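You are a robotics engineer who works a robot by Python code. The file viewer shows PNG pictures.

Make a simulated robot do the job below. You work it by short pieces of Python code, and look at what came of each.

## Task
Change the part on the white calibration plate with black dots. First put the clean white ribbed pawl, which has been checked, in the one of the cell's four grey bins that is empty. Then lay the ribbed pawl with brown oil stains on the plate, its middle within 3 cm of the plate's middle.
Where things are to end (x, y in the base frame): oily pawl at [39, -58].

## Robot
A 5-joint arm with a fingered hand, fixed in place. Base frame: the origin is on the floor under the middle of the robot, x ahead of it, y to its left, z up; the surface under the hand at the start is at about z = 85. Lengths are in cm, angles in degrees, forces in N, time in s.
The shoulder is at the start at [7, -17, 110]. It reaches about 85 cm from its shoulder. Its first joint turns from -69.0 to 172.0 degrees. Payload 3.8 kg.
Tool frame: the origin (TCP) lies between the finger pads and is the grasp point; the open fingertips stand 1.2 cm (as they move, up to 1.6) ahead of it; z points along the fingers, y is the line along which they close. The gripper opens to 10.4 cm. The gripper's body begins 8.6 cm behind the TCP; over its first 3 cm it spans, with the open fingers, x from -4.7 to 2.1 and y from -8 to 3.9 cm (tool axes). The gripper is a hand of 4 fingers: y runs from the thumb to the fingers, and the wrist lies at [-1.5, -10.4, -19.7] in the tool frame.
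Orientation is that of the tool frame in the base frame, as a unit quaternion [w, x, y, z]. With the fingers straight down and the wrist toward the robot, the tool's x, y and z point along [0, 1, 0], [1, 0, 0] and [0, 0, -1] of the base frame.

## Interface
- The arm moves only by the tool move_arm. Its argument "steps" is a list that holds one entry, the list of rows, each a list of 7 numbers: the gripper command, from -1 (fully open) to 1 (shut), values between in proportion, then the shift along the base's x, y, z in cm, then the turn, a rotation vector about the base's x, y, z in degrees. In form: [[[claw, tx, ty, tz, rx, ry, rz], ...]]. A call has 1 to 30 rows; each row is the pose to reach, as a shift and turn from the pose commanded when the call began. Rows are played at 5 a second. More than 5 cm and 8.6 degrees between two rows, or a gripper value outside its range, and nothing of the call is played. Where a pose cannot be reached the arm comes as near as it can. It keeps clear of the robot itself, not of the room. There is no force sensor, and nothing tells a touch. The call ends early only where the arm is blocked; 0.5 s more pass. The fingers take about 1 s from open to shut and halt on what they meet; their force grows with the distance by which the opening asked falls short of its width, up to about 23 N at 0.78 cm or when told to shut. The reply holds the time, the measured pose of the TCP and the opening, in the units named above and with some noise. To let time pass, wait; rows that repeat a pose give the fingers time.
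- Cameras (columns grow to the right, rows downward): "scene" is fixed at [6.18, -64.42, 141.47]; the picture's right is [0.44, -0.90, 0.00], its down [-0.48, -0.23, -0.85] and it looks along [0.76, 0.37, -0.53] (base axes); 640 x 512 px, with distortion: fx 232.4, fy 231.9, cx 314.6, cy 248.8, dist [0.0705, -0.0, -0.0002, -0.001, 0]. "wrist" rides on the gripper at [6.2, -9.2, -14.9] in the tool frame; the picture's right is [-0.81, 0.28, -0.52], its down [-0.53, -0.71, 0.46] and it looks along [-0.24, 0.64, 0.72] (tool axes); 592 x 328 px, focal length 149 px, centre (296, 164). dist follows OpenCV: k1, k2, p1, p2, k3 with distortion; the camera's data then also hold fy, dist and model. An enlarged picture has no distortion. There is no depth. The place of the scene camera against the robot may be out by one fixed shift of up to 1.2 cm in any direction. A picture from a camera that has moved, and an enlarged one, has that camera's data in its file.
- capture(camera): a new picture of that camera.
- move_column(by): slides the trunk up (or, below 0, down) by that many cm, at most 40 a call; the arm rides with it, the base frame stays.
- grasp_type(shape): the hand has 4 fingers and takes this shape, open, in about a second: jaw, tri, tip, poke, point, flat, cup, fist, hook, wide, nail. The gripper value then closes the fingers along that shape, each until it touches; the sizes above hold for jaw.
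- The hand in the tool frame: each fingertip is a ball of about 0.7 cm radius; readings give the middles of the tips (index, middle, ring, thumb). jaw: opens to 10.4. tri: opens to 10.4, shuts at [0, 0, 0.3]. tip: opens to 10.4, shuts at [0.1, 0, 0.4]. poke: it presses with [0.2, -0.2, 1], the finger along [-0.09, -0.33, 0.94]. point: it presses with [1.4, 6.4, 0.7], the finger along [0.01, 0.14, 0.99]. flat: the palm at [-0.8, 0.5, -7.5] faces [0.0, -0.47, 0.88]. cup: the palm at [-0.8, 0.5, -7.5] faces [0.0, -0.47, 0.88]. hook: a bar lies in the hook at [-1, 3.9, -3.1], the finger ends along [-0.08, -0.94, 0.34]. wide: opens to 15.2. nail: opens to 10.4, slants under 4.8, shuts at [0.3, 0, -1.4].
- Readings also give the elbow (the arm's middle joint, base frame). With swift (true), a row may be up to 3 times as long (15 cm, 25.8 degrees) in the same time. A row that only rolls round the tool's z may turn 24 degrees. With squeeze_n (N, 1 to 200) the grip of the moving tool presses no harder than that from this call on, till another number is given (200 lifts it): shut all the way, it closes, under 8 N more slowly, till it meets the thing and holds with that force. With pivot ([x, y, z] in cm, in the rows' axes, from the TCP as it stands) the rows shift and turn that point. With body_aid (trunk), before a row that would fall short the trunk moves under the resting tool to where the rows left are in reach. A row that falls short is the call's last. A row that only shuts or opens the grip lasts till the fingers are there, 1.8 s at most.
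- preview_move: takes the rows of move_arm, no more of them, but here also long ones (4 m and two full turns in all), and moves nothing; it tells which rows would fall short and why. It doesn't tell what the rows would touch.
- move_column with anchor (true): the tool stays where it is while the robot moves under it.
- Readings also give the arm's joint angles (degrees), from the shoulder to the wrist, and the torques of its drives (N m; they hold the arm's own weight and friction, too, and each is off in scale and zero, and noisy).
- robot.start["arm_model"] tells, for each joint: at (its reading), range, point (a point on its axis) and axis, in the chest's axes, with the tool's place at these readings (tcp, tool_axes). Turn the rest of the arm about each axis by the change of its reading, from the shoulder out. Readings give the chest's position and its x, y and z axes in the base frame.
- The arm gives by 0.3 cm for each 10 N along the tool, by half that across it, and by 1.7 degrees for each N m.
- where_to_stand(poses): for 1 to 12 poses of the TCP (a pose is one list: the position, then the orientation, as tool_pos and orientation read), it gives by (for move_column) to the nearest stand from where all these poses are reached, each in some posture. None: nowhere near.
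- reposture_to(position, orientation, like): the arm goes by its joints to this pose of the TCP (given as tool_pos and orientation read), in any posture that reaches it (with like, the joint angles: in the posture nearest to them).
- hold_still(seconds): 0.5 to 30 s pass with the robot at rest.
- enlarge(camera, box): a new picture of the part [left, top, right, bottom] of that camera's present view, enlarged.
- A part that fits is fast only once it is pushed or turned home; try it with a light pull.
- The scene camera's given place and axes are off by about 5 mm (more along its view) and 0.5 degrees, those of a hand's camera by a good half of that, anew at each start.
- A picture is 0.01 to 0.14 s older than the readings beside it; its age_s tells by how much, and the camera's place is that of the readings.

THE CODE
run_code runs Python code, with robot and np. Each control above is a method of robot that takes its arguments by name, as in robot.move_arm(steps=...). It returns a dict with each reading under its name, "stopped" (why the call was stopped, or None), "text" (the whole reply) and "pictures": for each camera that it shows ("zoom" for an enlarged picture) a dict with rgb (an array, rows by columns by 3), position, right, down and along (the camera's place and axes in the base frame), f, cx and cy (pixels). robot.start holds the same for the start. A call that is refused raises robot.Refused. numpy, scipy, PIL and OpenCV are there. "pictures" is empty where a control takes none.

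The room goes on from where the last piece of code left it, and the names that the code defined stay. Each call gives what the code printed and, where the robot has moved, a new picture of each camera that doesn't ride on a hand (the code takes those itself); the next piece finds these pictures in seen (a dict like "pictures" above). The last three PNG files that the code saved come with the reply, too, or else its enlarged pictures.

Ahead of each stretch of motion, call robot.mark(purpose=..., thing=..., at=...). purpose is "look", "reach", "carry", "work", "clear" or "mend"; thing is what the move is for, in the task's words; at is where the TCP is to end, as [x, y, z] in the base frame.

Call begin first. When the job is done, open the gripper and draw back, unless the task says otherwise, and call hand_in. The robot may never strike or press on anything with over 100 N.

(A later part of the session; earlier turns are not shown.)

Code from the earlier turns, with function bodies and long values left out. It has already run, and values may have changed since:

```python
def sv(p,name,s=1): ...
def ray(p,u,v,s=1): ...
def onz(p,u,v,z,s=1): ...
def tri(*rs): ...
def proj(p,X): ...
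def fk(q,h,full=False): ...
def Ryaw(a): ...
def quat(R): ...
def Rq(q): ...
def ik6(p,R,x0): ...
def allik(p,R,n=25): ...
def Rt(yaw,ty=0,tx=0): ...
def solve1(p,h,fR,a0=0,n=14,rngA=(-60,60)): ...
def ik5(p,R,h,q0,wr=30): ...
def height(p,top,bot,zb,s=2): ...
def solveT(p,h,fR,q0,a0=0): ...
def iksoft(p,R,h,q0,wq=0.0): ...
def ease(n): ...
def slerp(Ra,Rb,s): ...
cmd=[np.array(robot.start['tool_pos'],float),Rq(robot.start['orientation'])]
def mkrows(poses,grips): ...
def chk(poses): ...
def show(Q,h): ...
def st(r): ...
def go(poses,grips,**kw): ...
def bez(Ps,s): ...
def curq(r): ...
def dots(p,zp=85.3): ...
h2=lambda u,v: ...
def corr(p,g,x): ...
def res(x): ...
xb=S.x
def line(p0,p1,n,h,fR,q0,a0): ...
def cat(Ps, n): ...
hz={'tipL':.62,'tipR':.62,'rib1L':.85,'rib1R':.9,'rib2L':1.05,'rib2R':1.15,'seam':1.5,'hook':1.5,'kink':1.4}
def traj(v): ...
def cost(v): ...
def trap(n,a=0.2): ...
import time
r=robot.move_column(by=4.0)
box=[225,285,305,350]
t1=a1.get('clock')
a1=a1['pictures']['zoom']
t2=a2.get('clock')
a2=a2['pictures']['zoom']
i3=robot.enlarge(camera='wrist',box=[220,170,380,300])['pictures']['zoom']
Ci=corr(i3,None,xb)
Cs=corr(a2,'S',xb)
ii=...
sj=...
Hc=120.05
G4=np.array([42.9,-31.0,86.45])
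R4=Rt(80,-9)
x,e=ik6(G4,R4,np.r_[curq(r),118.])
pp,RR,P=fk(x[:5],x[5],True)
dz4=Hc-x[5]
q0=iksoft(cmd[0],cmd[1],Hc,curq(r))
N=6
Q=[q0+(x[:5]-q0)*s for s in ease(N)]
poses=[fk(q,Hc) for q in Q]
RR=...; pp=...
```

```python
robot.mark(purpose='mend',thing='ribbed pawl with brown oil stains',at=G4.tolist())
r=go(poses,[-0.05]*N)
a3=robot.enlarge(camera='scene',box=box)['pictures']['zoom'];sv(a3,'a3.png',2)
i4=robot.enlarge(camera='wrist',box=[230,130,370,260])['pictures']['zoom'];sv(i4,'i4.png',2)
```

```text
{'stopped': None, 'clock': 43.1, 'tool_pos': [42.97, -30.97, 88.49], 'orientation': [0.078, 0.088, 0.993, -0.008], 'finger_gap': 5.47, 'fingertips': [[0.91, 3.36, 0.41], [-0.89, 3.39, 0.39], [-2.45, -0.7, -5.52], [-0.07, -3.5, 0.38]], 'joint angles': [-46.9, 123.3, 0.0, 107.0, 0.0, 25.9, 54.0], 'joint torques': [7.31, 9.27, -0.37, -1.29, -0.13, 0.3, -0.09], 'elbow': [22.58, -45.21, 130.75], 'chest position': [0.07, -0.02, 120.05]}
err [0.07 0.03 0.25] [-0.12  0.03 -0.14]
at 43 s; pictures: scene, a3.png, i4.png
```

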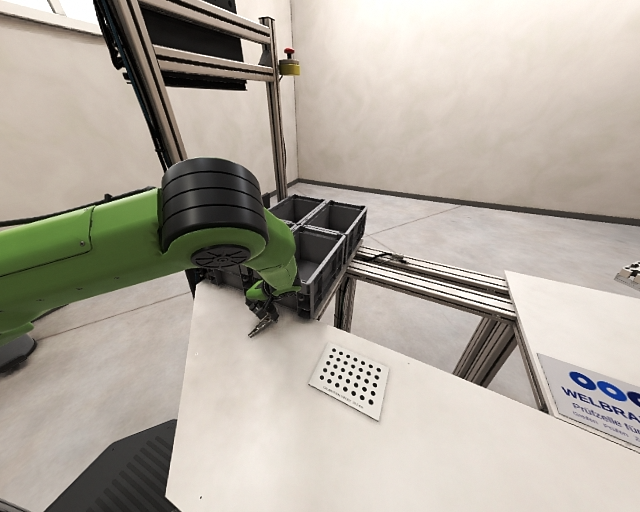

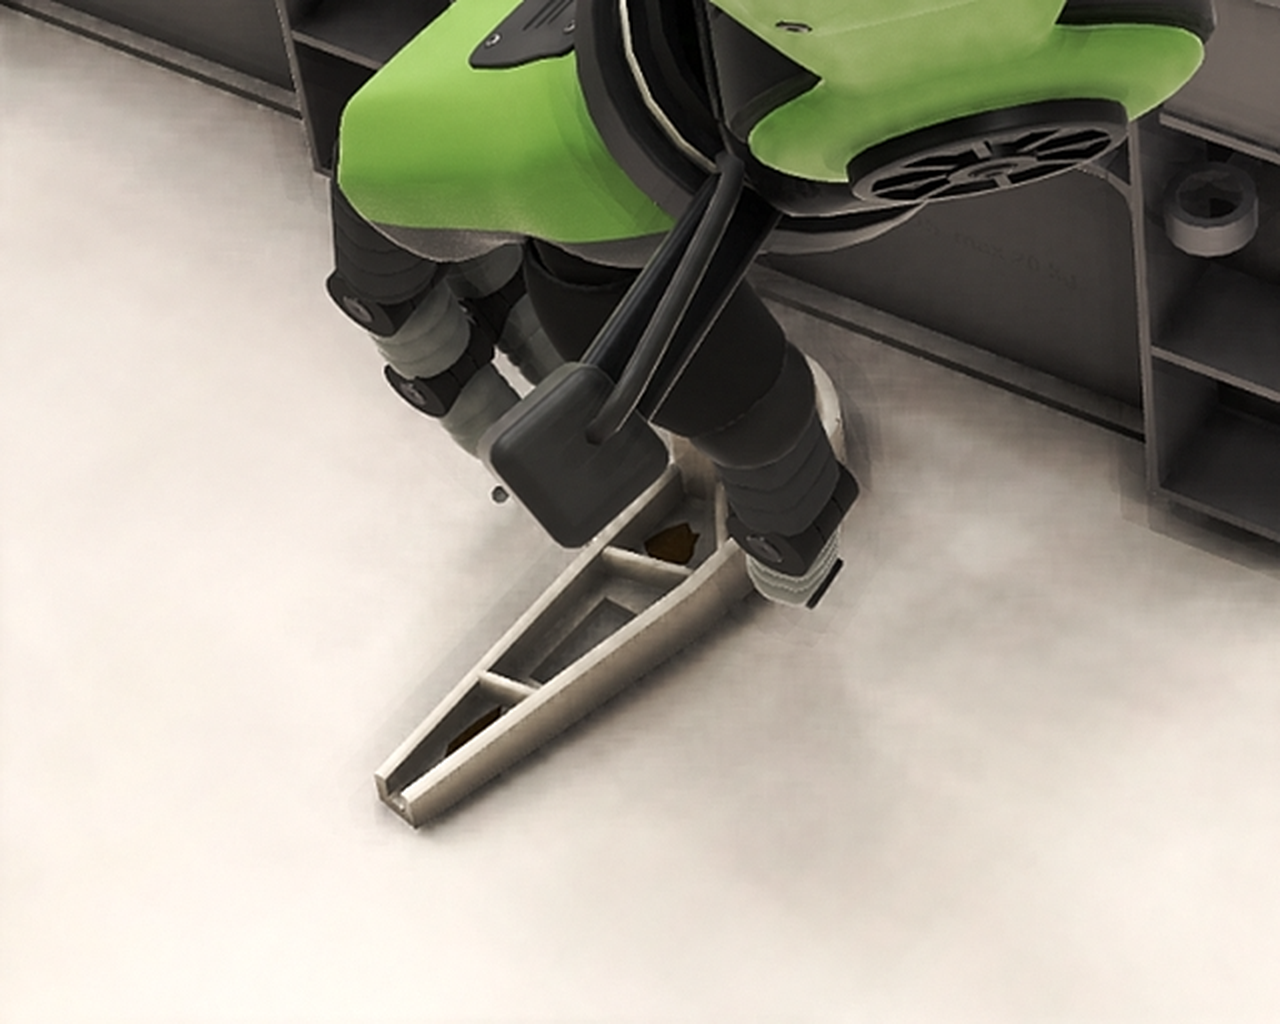

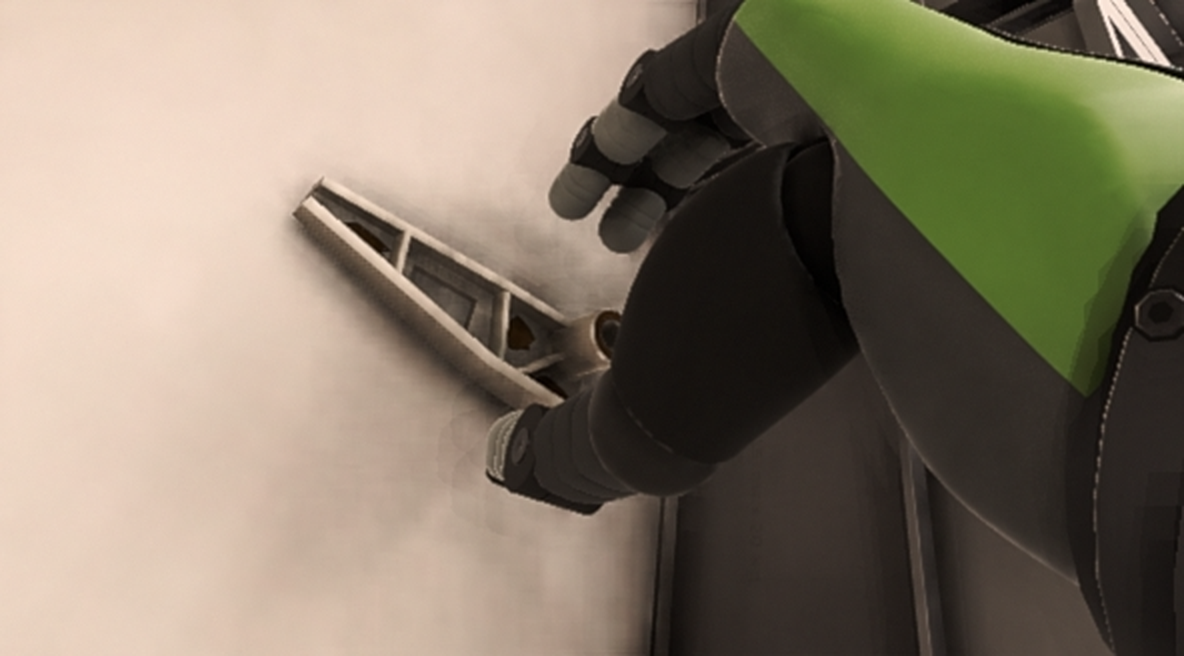

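```python
robot.mark(purpose='reach',thing='ribbed pawl with brown oil stains',at=G4.tolist())
r=robot.move_column(by=-2.1);cmd[0]=cmd[0]+[0,0,-2.1];st(r)
a4=robot.enlarge(camera='scene',box=box)['pictures']['zoom'];sv(a4,'a4.png',2)
i5=robot.enlarge(camera='wrist',box=[230,130,370,260])['pictures']['zoom'];sv(i5,'i5.png',2)
```

```text
{'stopped': None, 'clock': 44.0, 'tool_pos': [43.09, -30.8, 86.34], 'orientation': [0.077, 0.087, 0.993, -0.008], 'finger_gap': 5.47, 'fingertips': [[0.91, 3.36, 0.41], [-0.89, 3.39, 0.39], [-2.45, -0.7, -5.52], [-0.07, -3.5, 0.38]], 'joint angles': [-46.8, 123.5, 0.0, 106.7, 0.0, 26.4, 54.2], 'joint torques': [7.0, 8.73, -0.86, -0.33, -0.15, 0.11, -0.12], 'elbow': [22.68, -45.43, 128.47], 'chest position': [-0.02, -0.09, 117.87]}
err [0.19 0.2  0.2 ] [-0.12  0.14 -0.03]
at 44 s; pictures: scene, a4.png, i5.png
```

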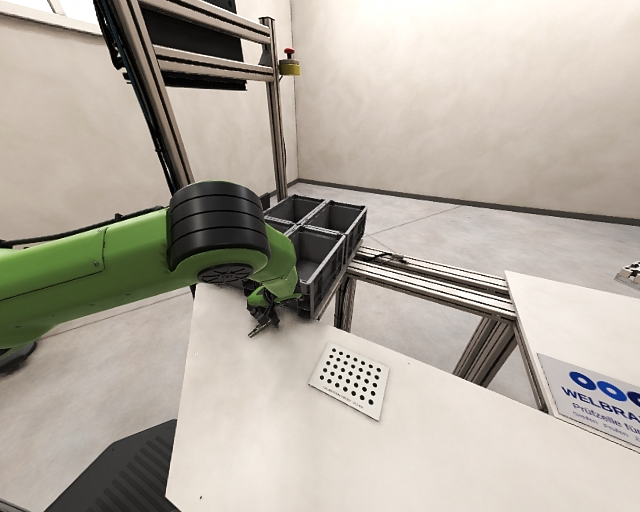

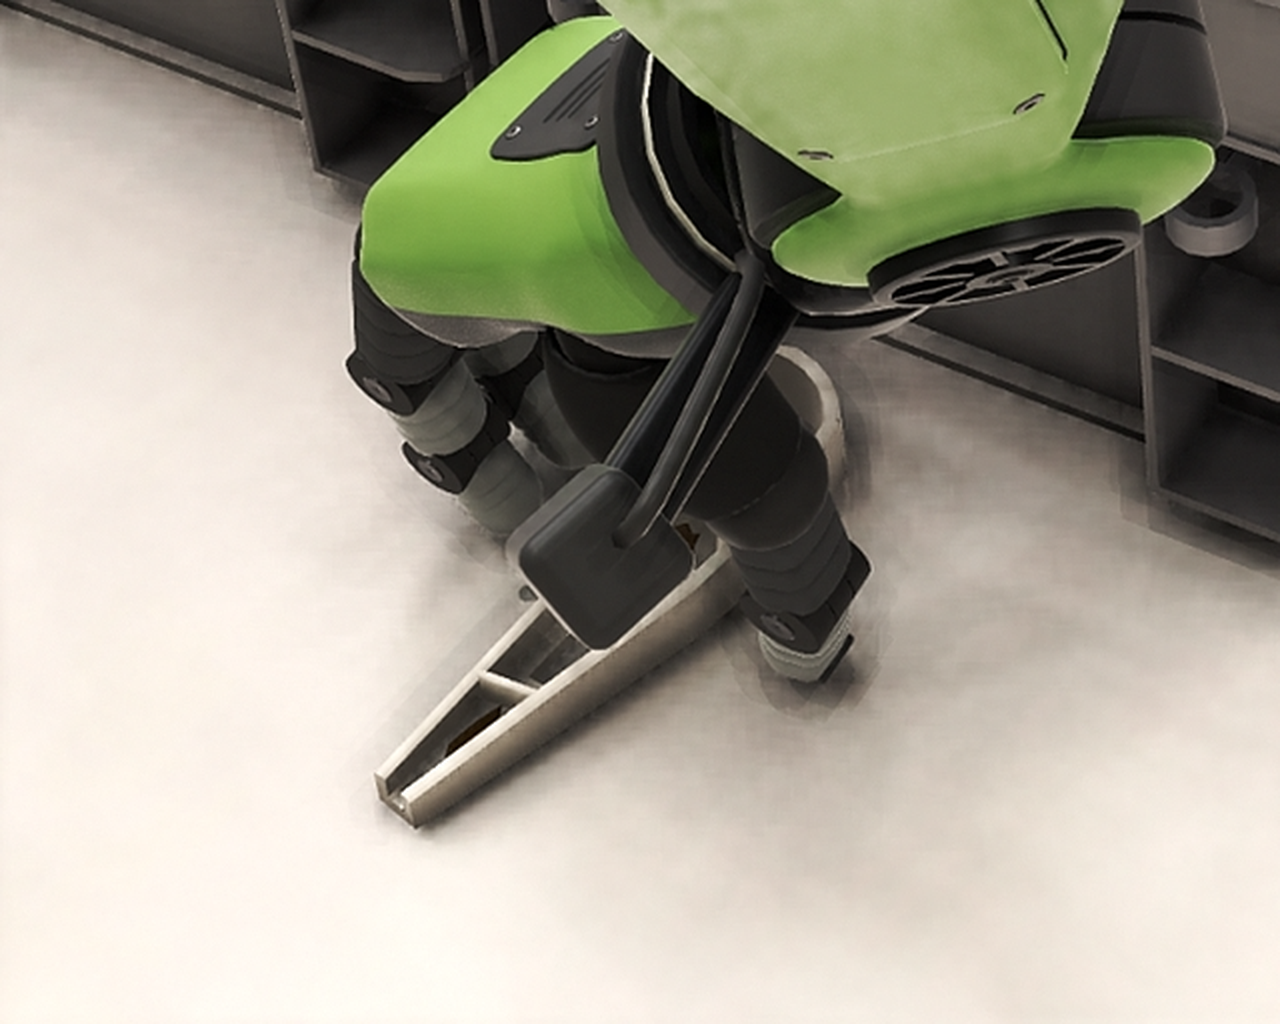

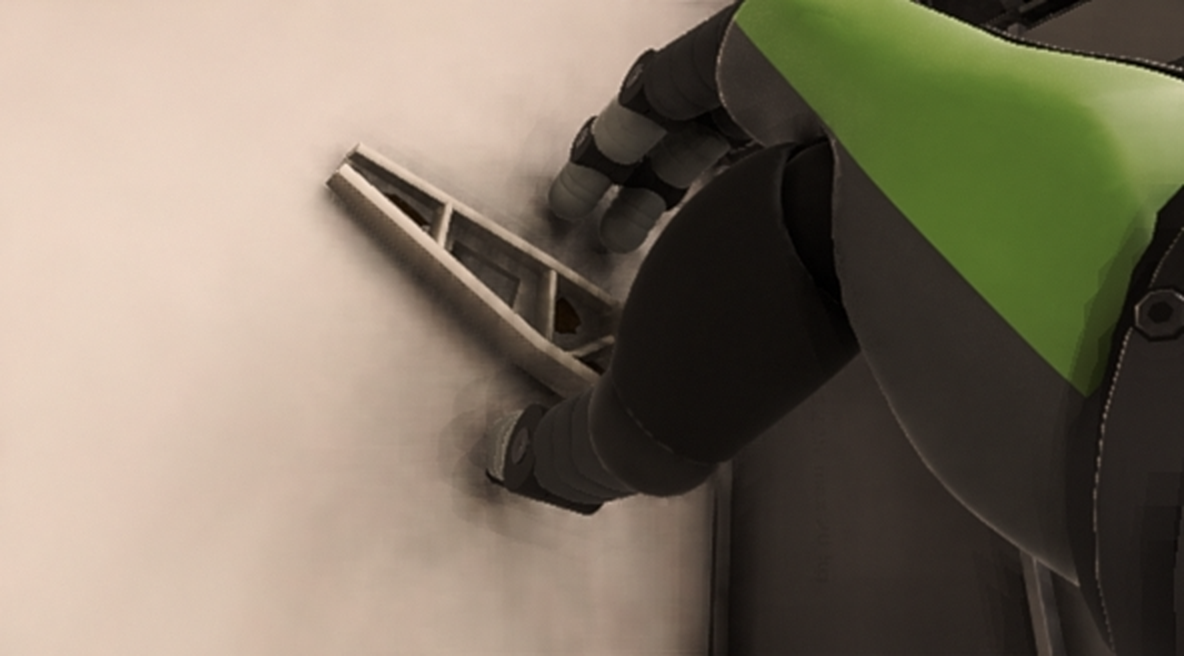

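```python
P=(cmd[0].copy(),cmd[1])
r=go([P],[1],squeeze_n=10)
a5=robot.enlarge(camera='scene',box=box)['pictures']['zoom'];sv(a5,'a5.png',2)
i6=robot.enlarge(camera='wrist',box=[230,130,370,260])['pictures']['zoom'];sv(i6,'i6.png',2)
rg2=r
```

```text
{'stopped': None, 'clock': 45.9, 'tool_pos': [43.07, -30.77, 86.38], 'orientation': [0.077, 0.087, 0.993, -0.007], 'finger_gap': 2.35, 'fingertips': [[0.87, 1.38, 0.4], [-0.97, 1.5, 0.29], [-2.45, -0.7, -5.52], [0.05, -2.4, 0.32]], 'joint angles': [-46.7, 123.5, 0.0, 106.8, 0.0, 26.5, 54.3], 'joint torques': [7.46, 9.25, -0.57, -1.1, -0.12, 0.12, -0.13], 'elbow': [22.68, -45.43, 128.47], 'chest position': [-0.05, -0.08, 117.87]}
err [0.17 0.23 0.24] [-0.01  0.13 -0.02]
at 46 s; pictures: scene, a5.png, i6.png
```

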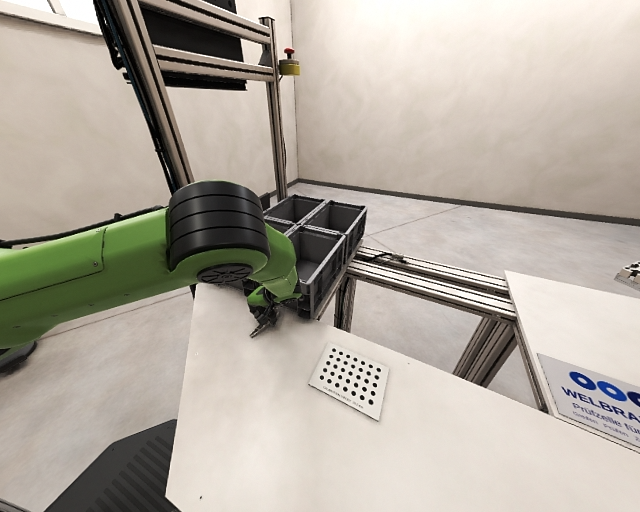

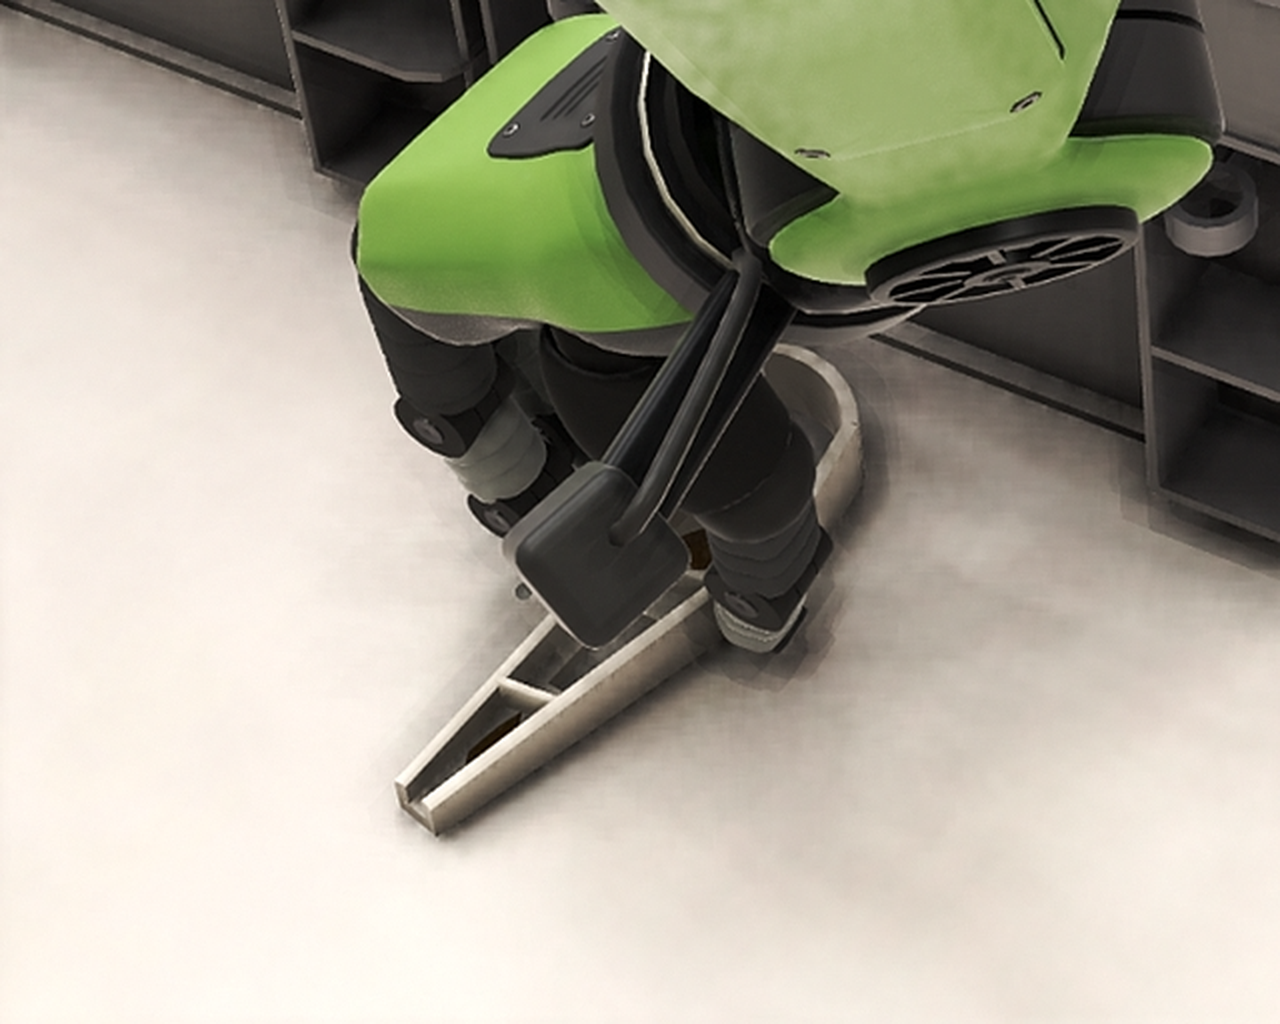

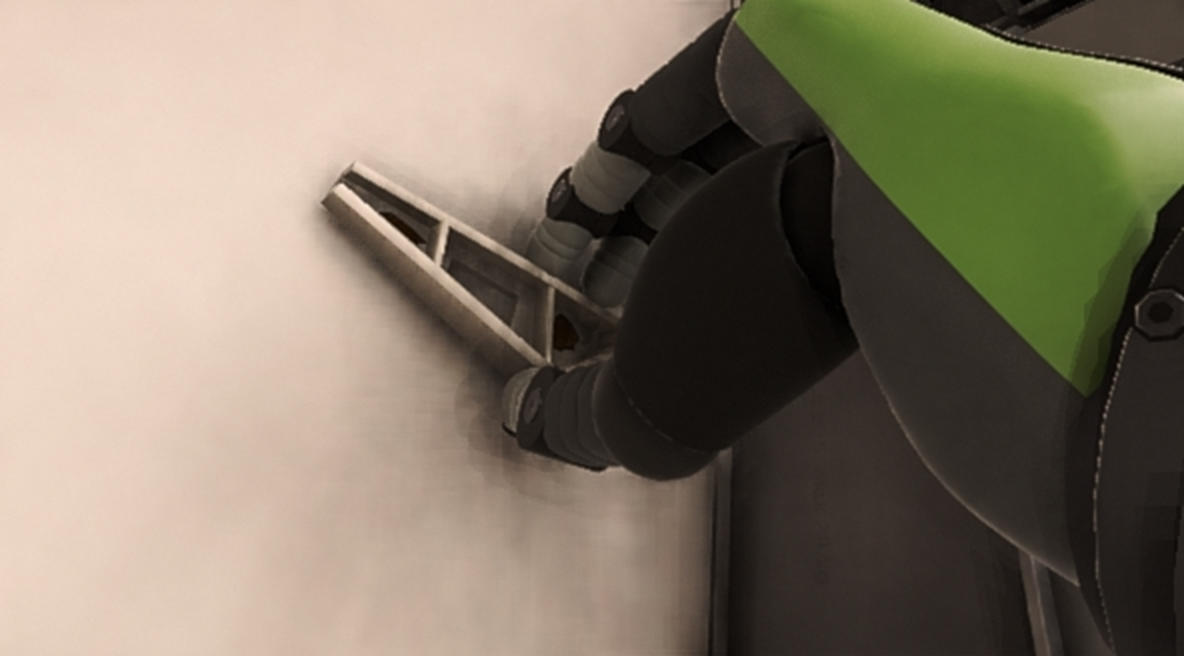

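```python
Hc=117.95
Rg2=Rq(rg2['orientation']);pg2=np.array(rg2['tool_pos'])
toT=lambda X:(np.array(X)-pg2)@Rg2
pawlT=toT([[36.8,-29.5,84.87],[36.7,-30.3,84.87],[47.7,-30.0,84.87],[47.5,-31.6,84.87],[46.7,-32.6,84.87],[45,-32.8,84.87],[42.7,-32.3,84.87]])
midT=toT([42.6,-31.05,84.87])
G5=np.array([39,-58,86.6])
for _ in range(3):
    q5,y5,e=solveT(G5,Hc,lambda a:Rt(a,-9),[-55,105,60,60,70],50)
    G5[:2]+=np.array([38.8,-58.0])-(G5+Rt(y5,-9)@midT)[:2]
print(G5,q5,y5,e,fk(q5,Hc,True)[2])
print(G5+pawlT@Rt(y5,-9).T)
GH=G5+[0,0,1.8]
N=16
PP=cat([cmd[0],cmd[0]+[-1.5,0,6],[39.5,-45,91],GH+[0,1.5,3],GH],N)
poses=[];q=curq(r)
for p,s in zip(PP,ease(N)):
    q=iksoft(p,Rt(80+(y5-80)*s,-9),Hc,q);pp,RR,P=fk(q,Hc,True);poses.append((pp,RR))
    W=pp+pawlT@RR.T
    print(pp,q.round(0),'z',RR[:,2],'pawl zmin %.1f xmax %.1f'%(W[:,2].min(),W[:,0].max()),'body',(pp+RR@[-4.7,3.9,-8.6]).round(1),'ring',P[4].round(1),'elb',P[2].round(0))
print(chk(poses));print(robot.preview_move(steps=[mkrows(poses,[1]*N)])['text'])
```

```text
[ 39.31 -57.82  86.6 ] [-55.79 107.4   55.81  66.52  46.05] 67.82140650525405 3.779615819306745e-14 [[  7.04 -10.02 117.96]
 [  7.04 -16.94 117.96]
 [ 17.1  -49.34 121.22]
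 [ 33.89 -66.89 106.31]
 [ 35.77 -64.08 101.97]]
[[ 33.46 -55.26  85.08]
 [ 33.19 -56.02  85.08]
 [ 44.01 -58.05  85.1 ]
 [ 43.47 -59.57  85.1 ]
 [ 42.48 -60.38  85.1 ]
 [ 40.78 -60.22  85.09]
 [ 38.63 -59.24  85.09]]
[ 42.82 -31.01  86.44] [-47. 123. 106.  28.  54.] z [ 0.15 -0.01 -0.99] pawl zmin 84.9 xmax 47.4 body [ 46.8 -27.9  95.7] ring [ 40.8 -38.2 101.7] elb [ 22. -46. 128.]
[ 42.59 -31.22  87.28] [-46. 122. 104.  34.  55.] z [ 0.12  0.04 -0.99] pawl zmin 85.5 xmax 47.1 body [ 46.8 -28.5  96.6] ring [ 41.1 -39.1 102.2] elb [ 22. -46. 128.]
[ 42.2  -32.    88.38] [-46. 121. 100.  42.  55.] z [ 0.08  0.1  -0.99] pawl zmin 86.4 xmax 46.7 body [ 46.7 -29.7  97.6] ring [ 41.5 -40.8 102.9] elb [ 22. -46. 128.]
[ 41.74 -33.53  89.35] [-46. 119.  95.  50.  56.] z [ 0.04  0.16 -0.99] pawl zmin 87.2 xmax 46.1 body [ 46.6 -31.7  98.6] ring [ 41.6 -43.1 103.3] elb [ 21. -47. 127.]
[ 41.3  -35.62  90.05] [-46. 117.  90.  58.  55.] z [ 0.02  0.2  -0.98] pawl zmin 87.7 xmax 45.7 body [ 46.3 -34.2  99.2] ring [ 41.5 -45.9 103.6] elb [ 20. -47. 127.]
[ 40.89 -38.08  90.51] [-47. 115.  84.  64.  55.] z [ 0.01  0.23 -0.97] pawl zmin 88.1 xmax 45.2 body [ 46.  -37.   99.7] ring [ 41.2 -48.7 103.7] elb [ 20. -48. 126.]
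[ 40.52 -40.77  90.78] [-48. 114.  78.  69.  54.] z [ 0.01  0.25 -0.97] pawl zmin 88.4 xmax 44.9 body [ 45.7 -39.9 100. ] ring [ 40.6 -51.6 103.8] elb [ 19. -48. 125.]
[ 40.2  -43.58  90.91] [-49. 112.  73.  73.  53.] z [ 0.03  0.24 -0.97] pawl zmin 88.5 xmax 44.6 body [ 45.3 -42.8 100.1] ring [ 40.  -54.4 104. ] elb [ 19. -48. 124.]
[ 39.93 -46.4   90.91] [-50. 111.  68.  76.  52.] z [ 0.04  0.22 -0.97] pawl zmin 88.6 xmax 44.4 body [ 45.  -45.6 100.1] ring [ 39.2 -56.9 104.2] elb [ 18. -49. 124.]
[ 39.71 -49.13  90.79] [-51. 110.  63.  77.  51.] z [ 0.06  0.19 -0.98] pawl zmin 88.6 xmax 44.2 body [ 44.7 -48.2 100.1] ring [ 38.5 -59.2 104.4] elb [ 18. -49. 123.]
[ 39.55 -51.65  90.58] [-52. 110.  59.  78.  50.] z [ 0.08  0.15 -0.99] pawl zmin 88.5 xmax 44.1 body [ 44.4 -50.5  99.9] ring [ 37.8 -61.1 104.6] elb [ 18. -49. 123.]
[ 39.43 -53.87  90.25] [-53. 109.  56.  77.  49.] z [ 0.1   0.1  -0.99] pawl zmin 88.3 xmax 44.0 body [ 44.2 -52.5  99.6] ring [ 37.2 -62.6 104.6] elb [ 18. -49. 122.]
[ 39.36 -55.69  89.8 ] [-54. 109.  54.  76.  49.] z [ 0.12  0.05 -0.99] pawl zmin 88.0 xmax 44.0 body [ 44.  -54.   99.1] ring [ 36.7 -63.7 104.5] elb [ 18. -49. 122.]
[ 39.33 -56.98  89.24] [-54. 108.  53.  74.  48.] z [ 0.13  0.01 -0.99] pawl zmin 87.5 xmax 44.0 body [ 43.9 -55.1  98.5] ring [ 36.3 -64.4 104.2] elb [ 17. -49. 122.]
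[ 39.32 -57.66  88.66] [-55. 108.  53.  72.  47.] z [ 0.13 -0.01 -0.99] pawl zmin 87.0 xmax 44.0 body [ 43.9 -55.6  97.9] ring [ 36.1 -64.6 103.8] elb [ 17. -49. 122.]
[ 39.32 -57.83  88.4 ] [-55. 108.  53.  71.  47.] z [ 0.14 -0.02 -0.99] pawl zmin 86.8 xmax 44.0 body [ 43.9 -55.7  97.7] ring [ 36.  -64.7 103.6] elb [ 17. -49. 122.]
(np.float64(2.833544163764936), np.float64(4.2937010901593))
every row is in reach
fingertips at the last pose, as now bent (base frame): [[39.2, -56.1, 88.1], [40.8, -56.6, 88.4], [40.7, -59.1, 94.3], [38.6, -59.9, 88.2]]
at 46 s; pictures: scene
```

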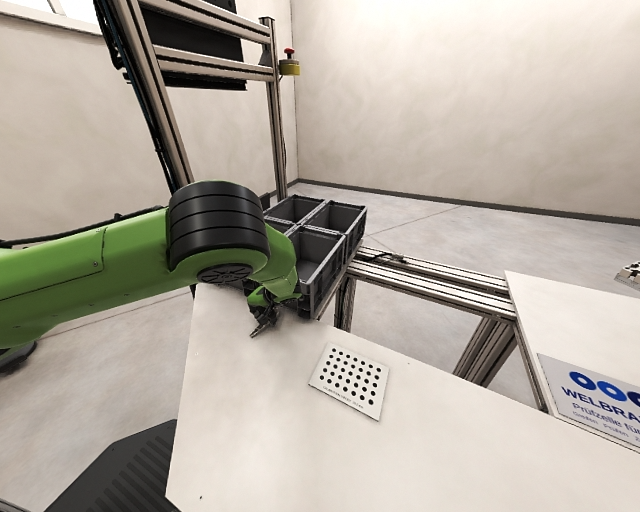

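```python
robot.mark(purpose='carry',thing='ribbed pawl with brown oil stains',at=G5.round(1).tolist())
r=go(poses,[1]*N)
a6=robot.enlarge(camera='scene',box=[295,330,405,430])['pictures']['zoom'];sv(a6,'a6.png',2)
i7=robot.enlarge(camera='wrist',box=[230,130,370,260])['pictures']['zoom'];sv(i7,'i7.png',2)
```

```text
{'stopped': None, 'clock': 49.7, 'tool_pos': [39.58, -57.83, 88.47], 'orientation': [0.069, 0.187, 0.98, 0.002], 'finger_gap': 1.6, 'fingertips': [[0.89, 1.21, 0.3], [-0.75, 1.4, 0.38], [-2.51, -0.42, -6.48], [0.07, -1.88, 0.31]], 'joint angles': [-54.8, 108.2, 0.0, 53.2, 0.0, 71.6, 47.6], 'joint torques': [5.7, 12.68, -0.36, -3.61, -0.12, 0.29, -0.07], 'elbow': [17.37, -49.2, 121.58], 'chest position': [-0.02, -0.12, 117.87]}
err [ 0.26 -0.    0.07] [ 0.04  0.04 -0.03]
at 50 s; pictures: scene, a6.png, i7.png
```

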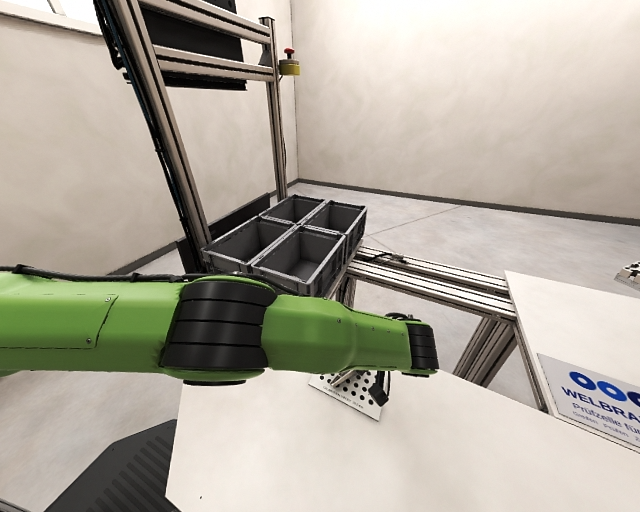

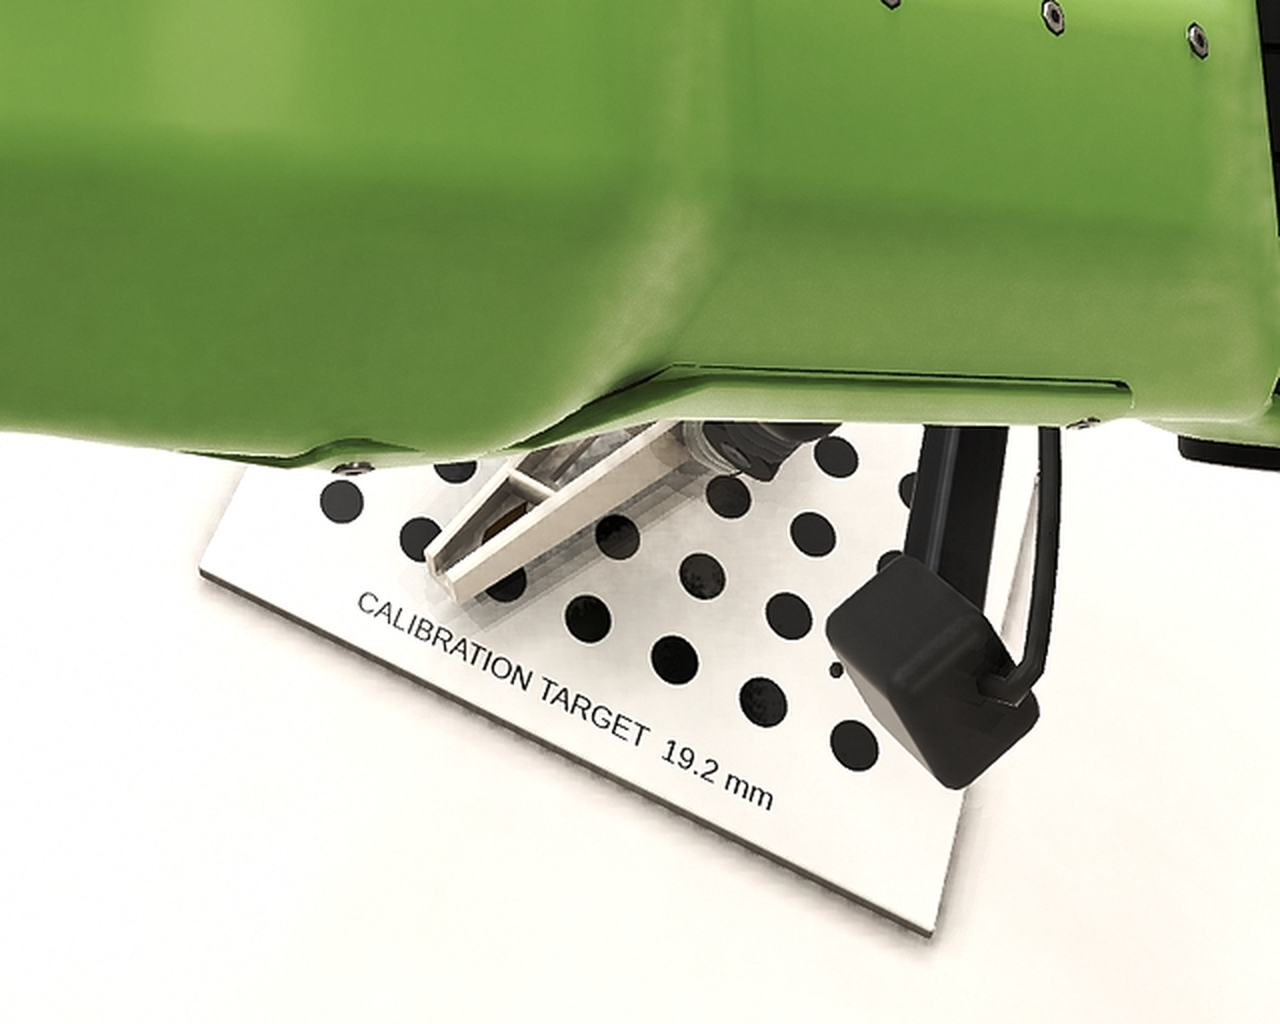

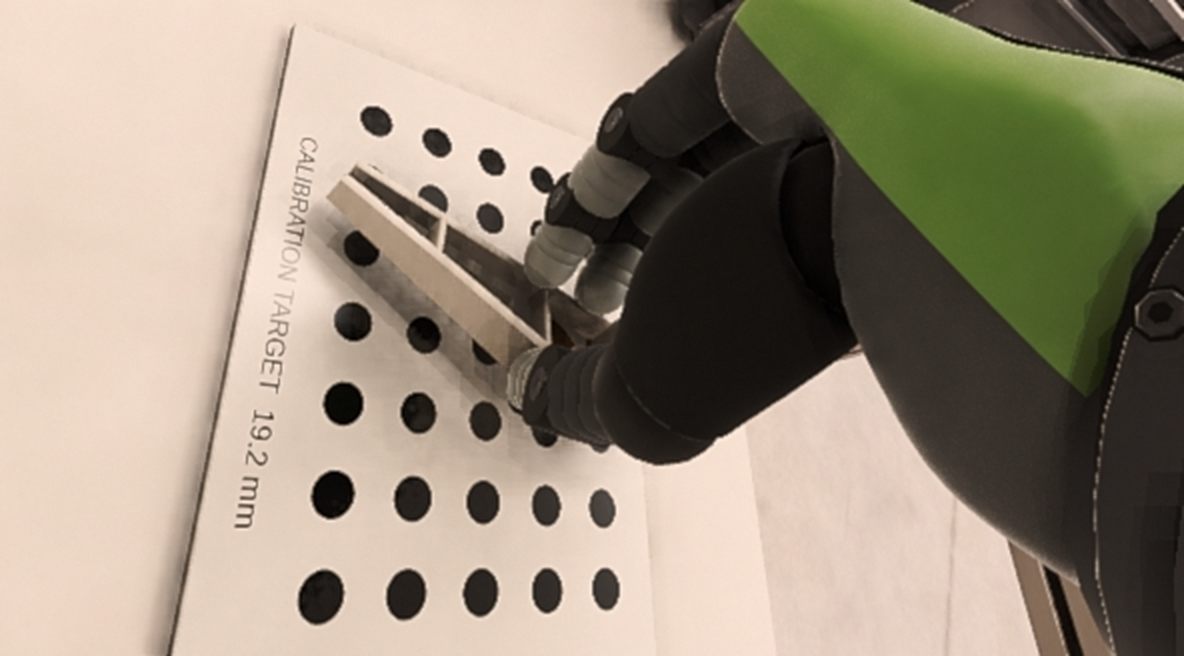

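```python
G6=G5+[-0.2,0,0.3]
q6,y6,e=solveT(G6,Hc,lambda a:Rt(a,-9),curq(r),68);q0=iksoft(cmd[0],cmd[1],Hc,curq(r))
poses=[fk(q0+(q6-q0)*s,Hc) for s in ease(3)];print(y6,e,chk(poses))
r=go(poses,[1]*3)
a7=robot.enlarge(camera='scene',box=[295,330,405,430])['pictures']['zoom'];sv(a7,'a7.png',2)
i8=robot.enlarge(camera='wrist',box=[230,130,370,260])['pictures']['zoom'];sv(i8,'i8.png',2)
```

```text
70.08142309547706 5.55862701929799e-14 (np.float64(0.7425800623785574), np.float64(1.2628404993038291))
{'stopped': None, 'clock': 50.8, 'tool_pos': [39.31, -57.73, 87.36], 'orientation': [0.077, 0.171, 0.982, -0.011], 'finger_gap': 1.4, 'fingertips': [[0.89, 1.21, 0.3], [-0.93, 0.52, 0.12], [-2.51, -0.42, -6.48], [-0.04, -1.62, 0.19]], 'joint angles': [-55.9, 108.2, 0.0, 54.4, 0.0, 69.4, 44.8], 'joint torques': [4.39, 9.18, -0.97, -2.8, -0.2, -0.32, -0.21], 'elbow': [17.79, -49.16, 121.34], 'chest position': [-0.13, 0.02, 117.92]}
err [0.2  0.09 0.46] [ 0.28 -0.02  0.18]
at 51 s; pictures: scene, a7.png, i8.png
```

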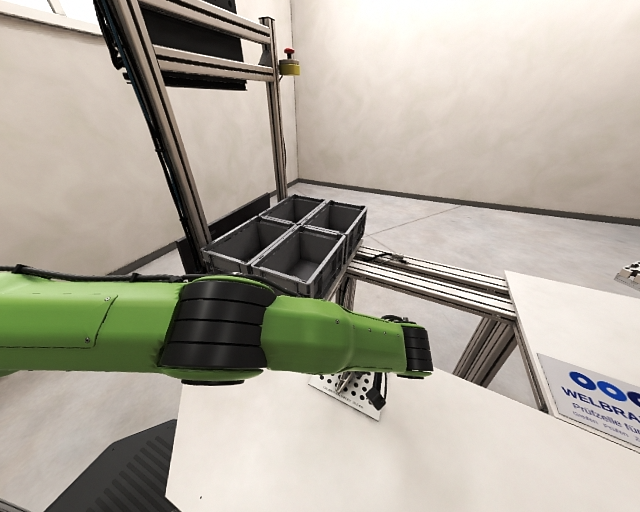

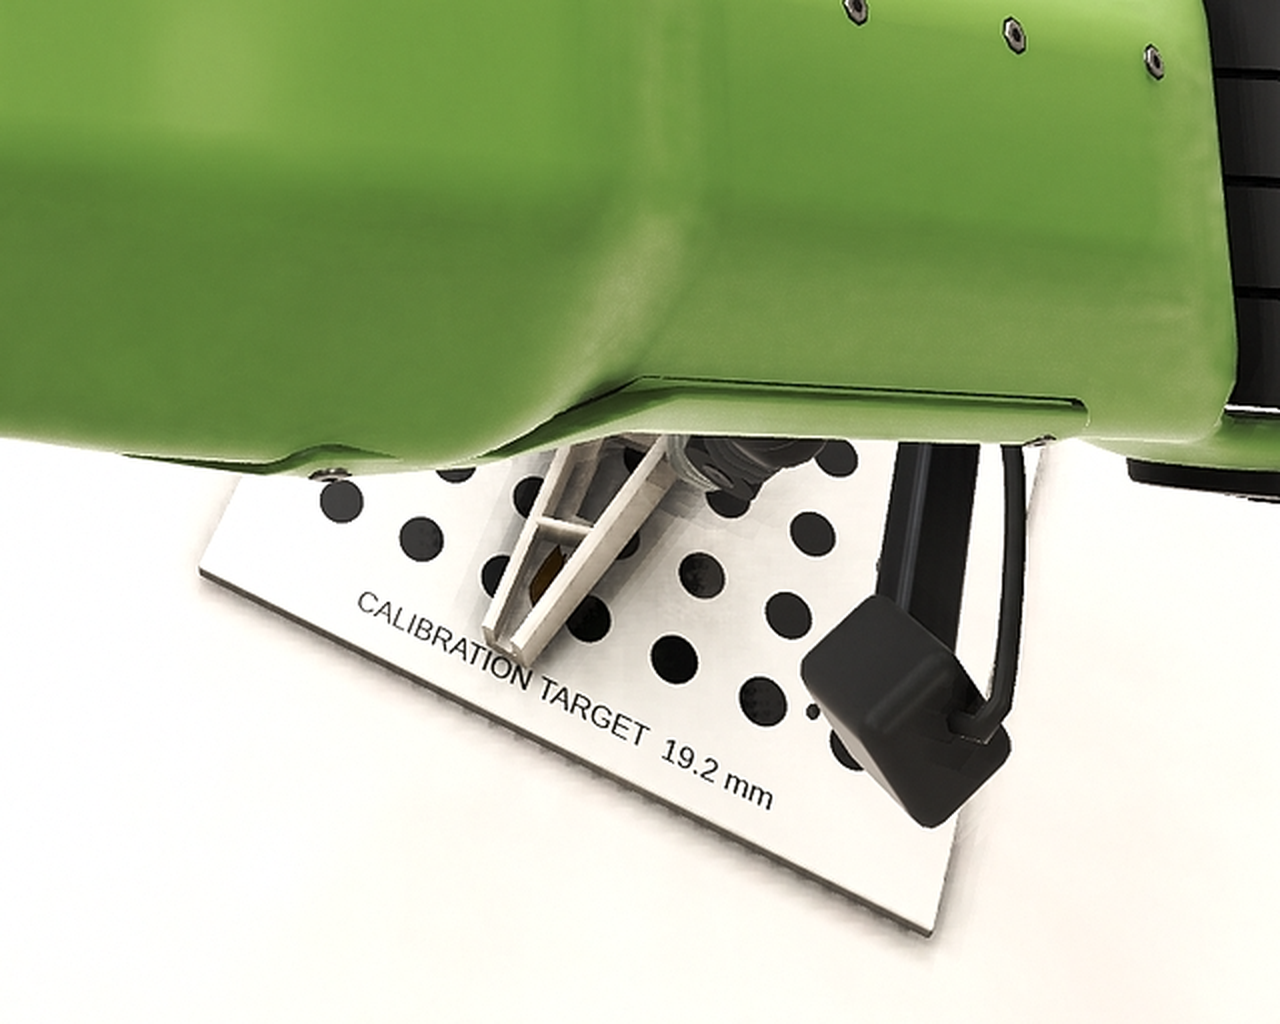

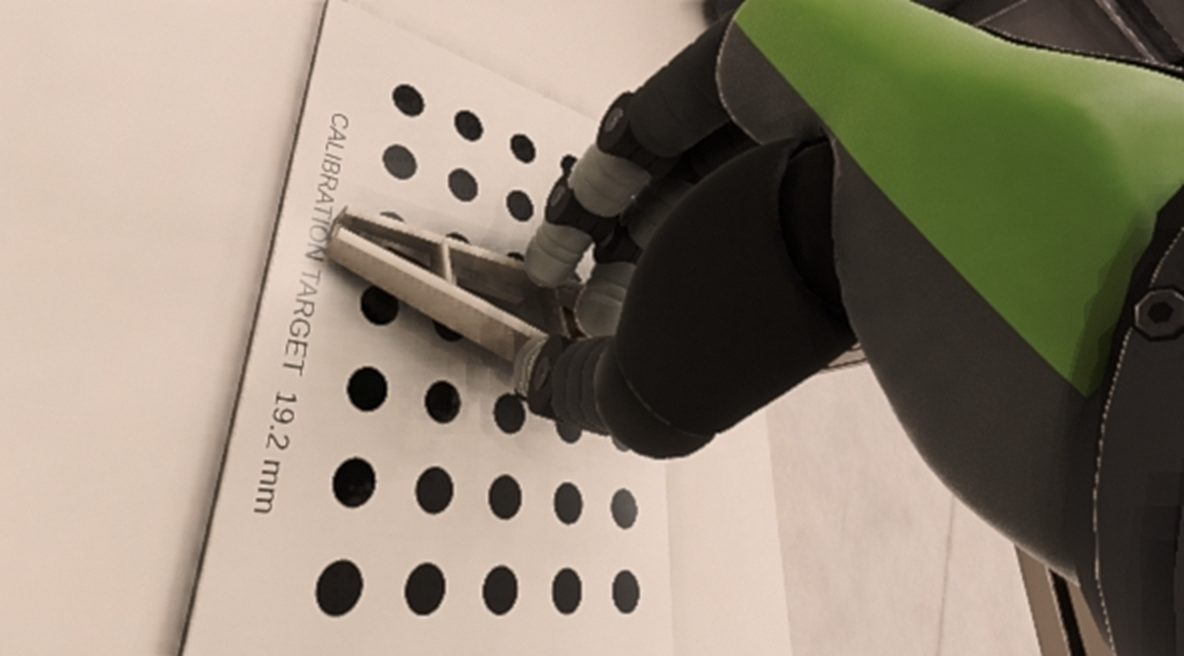

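```python
q=iksoft(cmd[0],cmd[1],Hc,curq(r));R6=cmd[1].copy();p6=cmd[0].copy()
PP=[p6+[0,0,0.4],p6+[0,0,0.6],p6+[0,0,0.8]]+cat([p6+[0,0,0.8],p6+[0,0,8],p6+[1,4,15]],9)
grips=[0.55,0.2,-0.1]+list(np.linspace(-0.2,-1,9))
poses=[]
for p in PP:
    q=iksoft(p,R6,Hc,q);pp,RR,P=fk(q,Hc,True);poses.append((pp,RR))
    print(pp,q.round(0),'thumb',(pp+RR@[0,-4,0.3]).round(1),'fing',(pp+RR@[-1,6,0.3]).round(1),'elb',P[2].round(0),'wr',P[3].round(0))
print(chk(poses));pv_=robot.preview_move(steps=[mkrows(poses,grips)])['text'];print(pv_)
```

```text
[ 39.12 -57.82  87.3 ] [-56. 108.  54.  70.  45.] thumb [ 37.8 -61.6  87. ] fing [ 42.1 -52.5  87.2] elb [ 17. -49. 121.] wr [ 34. -67. 107.]
[ 39.12 -57.82  87.5 ] [-56. 108.  54.  70.  45.] thumb [ 37.8 -61.6  87.2] fing [ 42.1 -52.5  87.4] elb [ 17. -49. 121.] wr [ 34. -67. 107.]
[ 39.12 -57.82  87.7 ] [-56. 108.  54.  71.  45.] thumb [ 37.8 -61.6  87.3] fing [ 42.1 -52.5  87.6] elb [ 17. -49. 121.] wr [ 34. -67. 107.]
[ 39.12 -57.82  88.18] [-56. 108.  53.  72.  45.] thumb [ 37.8 -61.6  87.8] fing [ 42.1 -52.5  88.2] elb [ 17. -49. 122.] wr [ 34. -68. 108.]
[ 39.13 -57.76  89.52] [-55. 109.  51.  75.  46.] thumb [ 37.9 -61.5  89.1] fing [ 42.1 -52.4  89.6] elb [ 18. -49. 122.] wr [ 34. -68. 109.]
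[ 39.19 -57.55  91.5 ] [-54. 109.  49.  80.  48.] thumb [ 38.  -61.3  90.9] fing [ 42.  -52.2  91.7] elb [ 18. -49. 122.] wr [ 35. -69. 110.]
[ 39.3  -57.09  93.85] [-52. 110.  47.  85.  50.] thumb [ 38.1 -60.9  93.1] fing [ 42.1 -51.7  94.3] elb [ 18. -49. 123.] wr [ 35. -69. 112.]
[ 39.48 -56.38  96.28] [-51. 111.  46.  90.  52.] thumb [ 38.4 -60.1  95.4] fing [ 42.2 -50.9  96.9] elb [ 18. -49. 123.] wr [ 36. -69. 114.]
[ 39.69 -55.52  98.51] [-49. 112.  45.  93.  55.] thumb [ 38.6 -59.3  97.5] fing [ 42.3 -50.1  99.3] elb [ 19. -48. 124.] wr [ 37. -69. 116.]
[ 39.9  -54.68 100.31] [-47. 113.  45.  96.  57.] thumb [ 38.9 -58.4  99.3] fing [ 42.4 -49.2 101.2] elb [ 19. -48. 125.] wr [ 37. -69. 118.]
[ 40.06 -54.06 101.48] [-46. 114.  45.  97.  58.] thumb [ 39.1 -57.8 100.4] fing [ 42.6 -48.6 102.4] elb [ 19. -48. 125.] wr [ 38. -68. 119.]
[ 40.12 -53.83 101.9 ] [-45. 114.  45.  98.  59.] thumb [ 39.1 -57.5 100.8] fing [ 42.6 -48.4 102.9] elb [ 19. -48. 126.] wr [ 38. -68. 119.]
(np.float64(2.540497039166607), np.float64(2.6210992561684168))
every row is in reach
fingertips at the last pose, as now bent (base frame): [[39.7, -52.3, 102.0], [41.2, -53.4, 102.1], [42.2, -56.0, 108.3], [39.8, -55.2, 101.5]]
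at 51 s; pictures: scene
```

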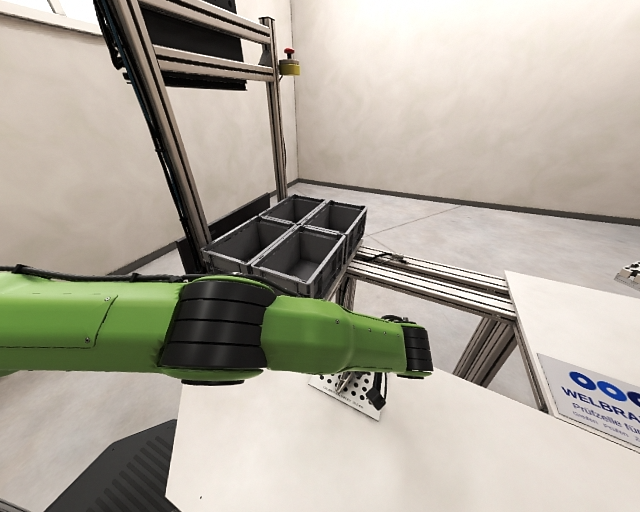

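```python
robot.mark(purpose='clear',thing='ribbed pawl with brown oil stains',at=poses[-1][0].round(1).tolist())
r=go(poses,grips)
a8=robot.enlarge(camera='scene',box=[295,330,405,430])['pictures']['zoom'];sv(a8,'a8.png',2)
wk=robot.capture(camera='wrist')['pictures']['wrist'];sv(wk,'wk.png',2)
uv=proj(wk,np.array([38.7,-58,85.3]))[0];print(uv)
i9=robot.enlarge(camera='wrist',box=[int(uv[0]-80),int(uv[1]-60),int(uv[0]+80),int(min(328,uv[1]+60))])['pictures']['zoom'];sv(i9,'i9.png',2)
```

```text
{'stopped': None, 'clock': 53.6, 'tool_pos': [40.31, -53.63, 102.01], 'orientation': [0.008, 0.13, 0.986, 0.104], 'finger_gap': 9.81, 'fingertips': [[0.94, 5.73, 0.33], [-0.81, 5.9, 0.45], [-2.48, -0.7, -5.61], [-0.02, -5.84, 0.24]], 'joint angles': [-45.2, 114.3, 0.0, 45.7, 0.0, 97.6, 59.1], 'joint torques': [7.45, 14.25, -0.88, -3.46, -0.17, 0.37, -0.01], 'elbow': [19.18, -47.79, 125.71], 'chest position': [0.04, 0.04, 118.02]}
err [0.19 0.2  0.11] [-0.07  0.33 -0.12]
[231.13 262.03]
at 54 s; pictures: scene, a8.png, wk.png, i9.png
```

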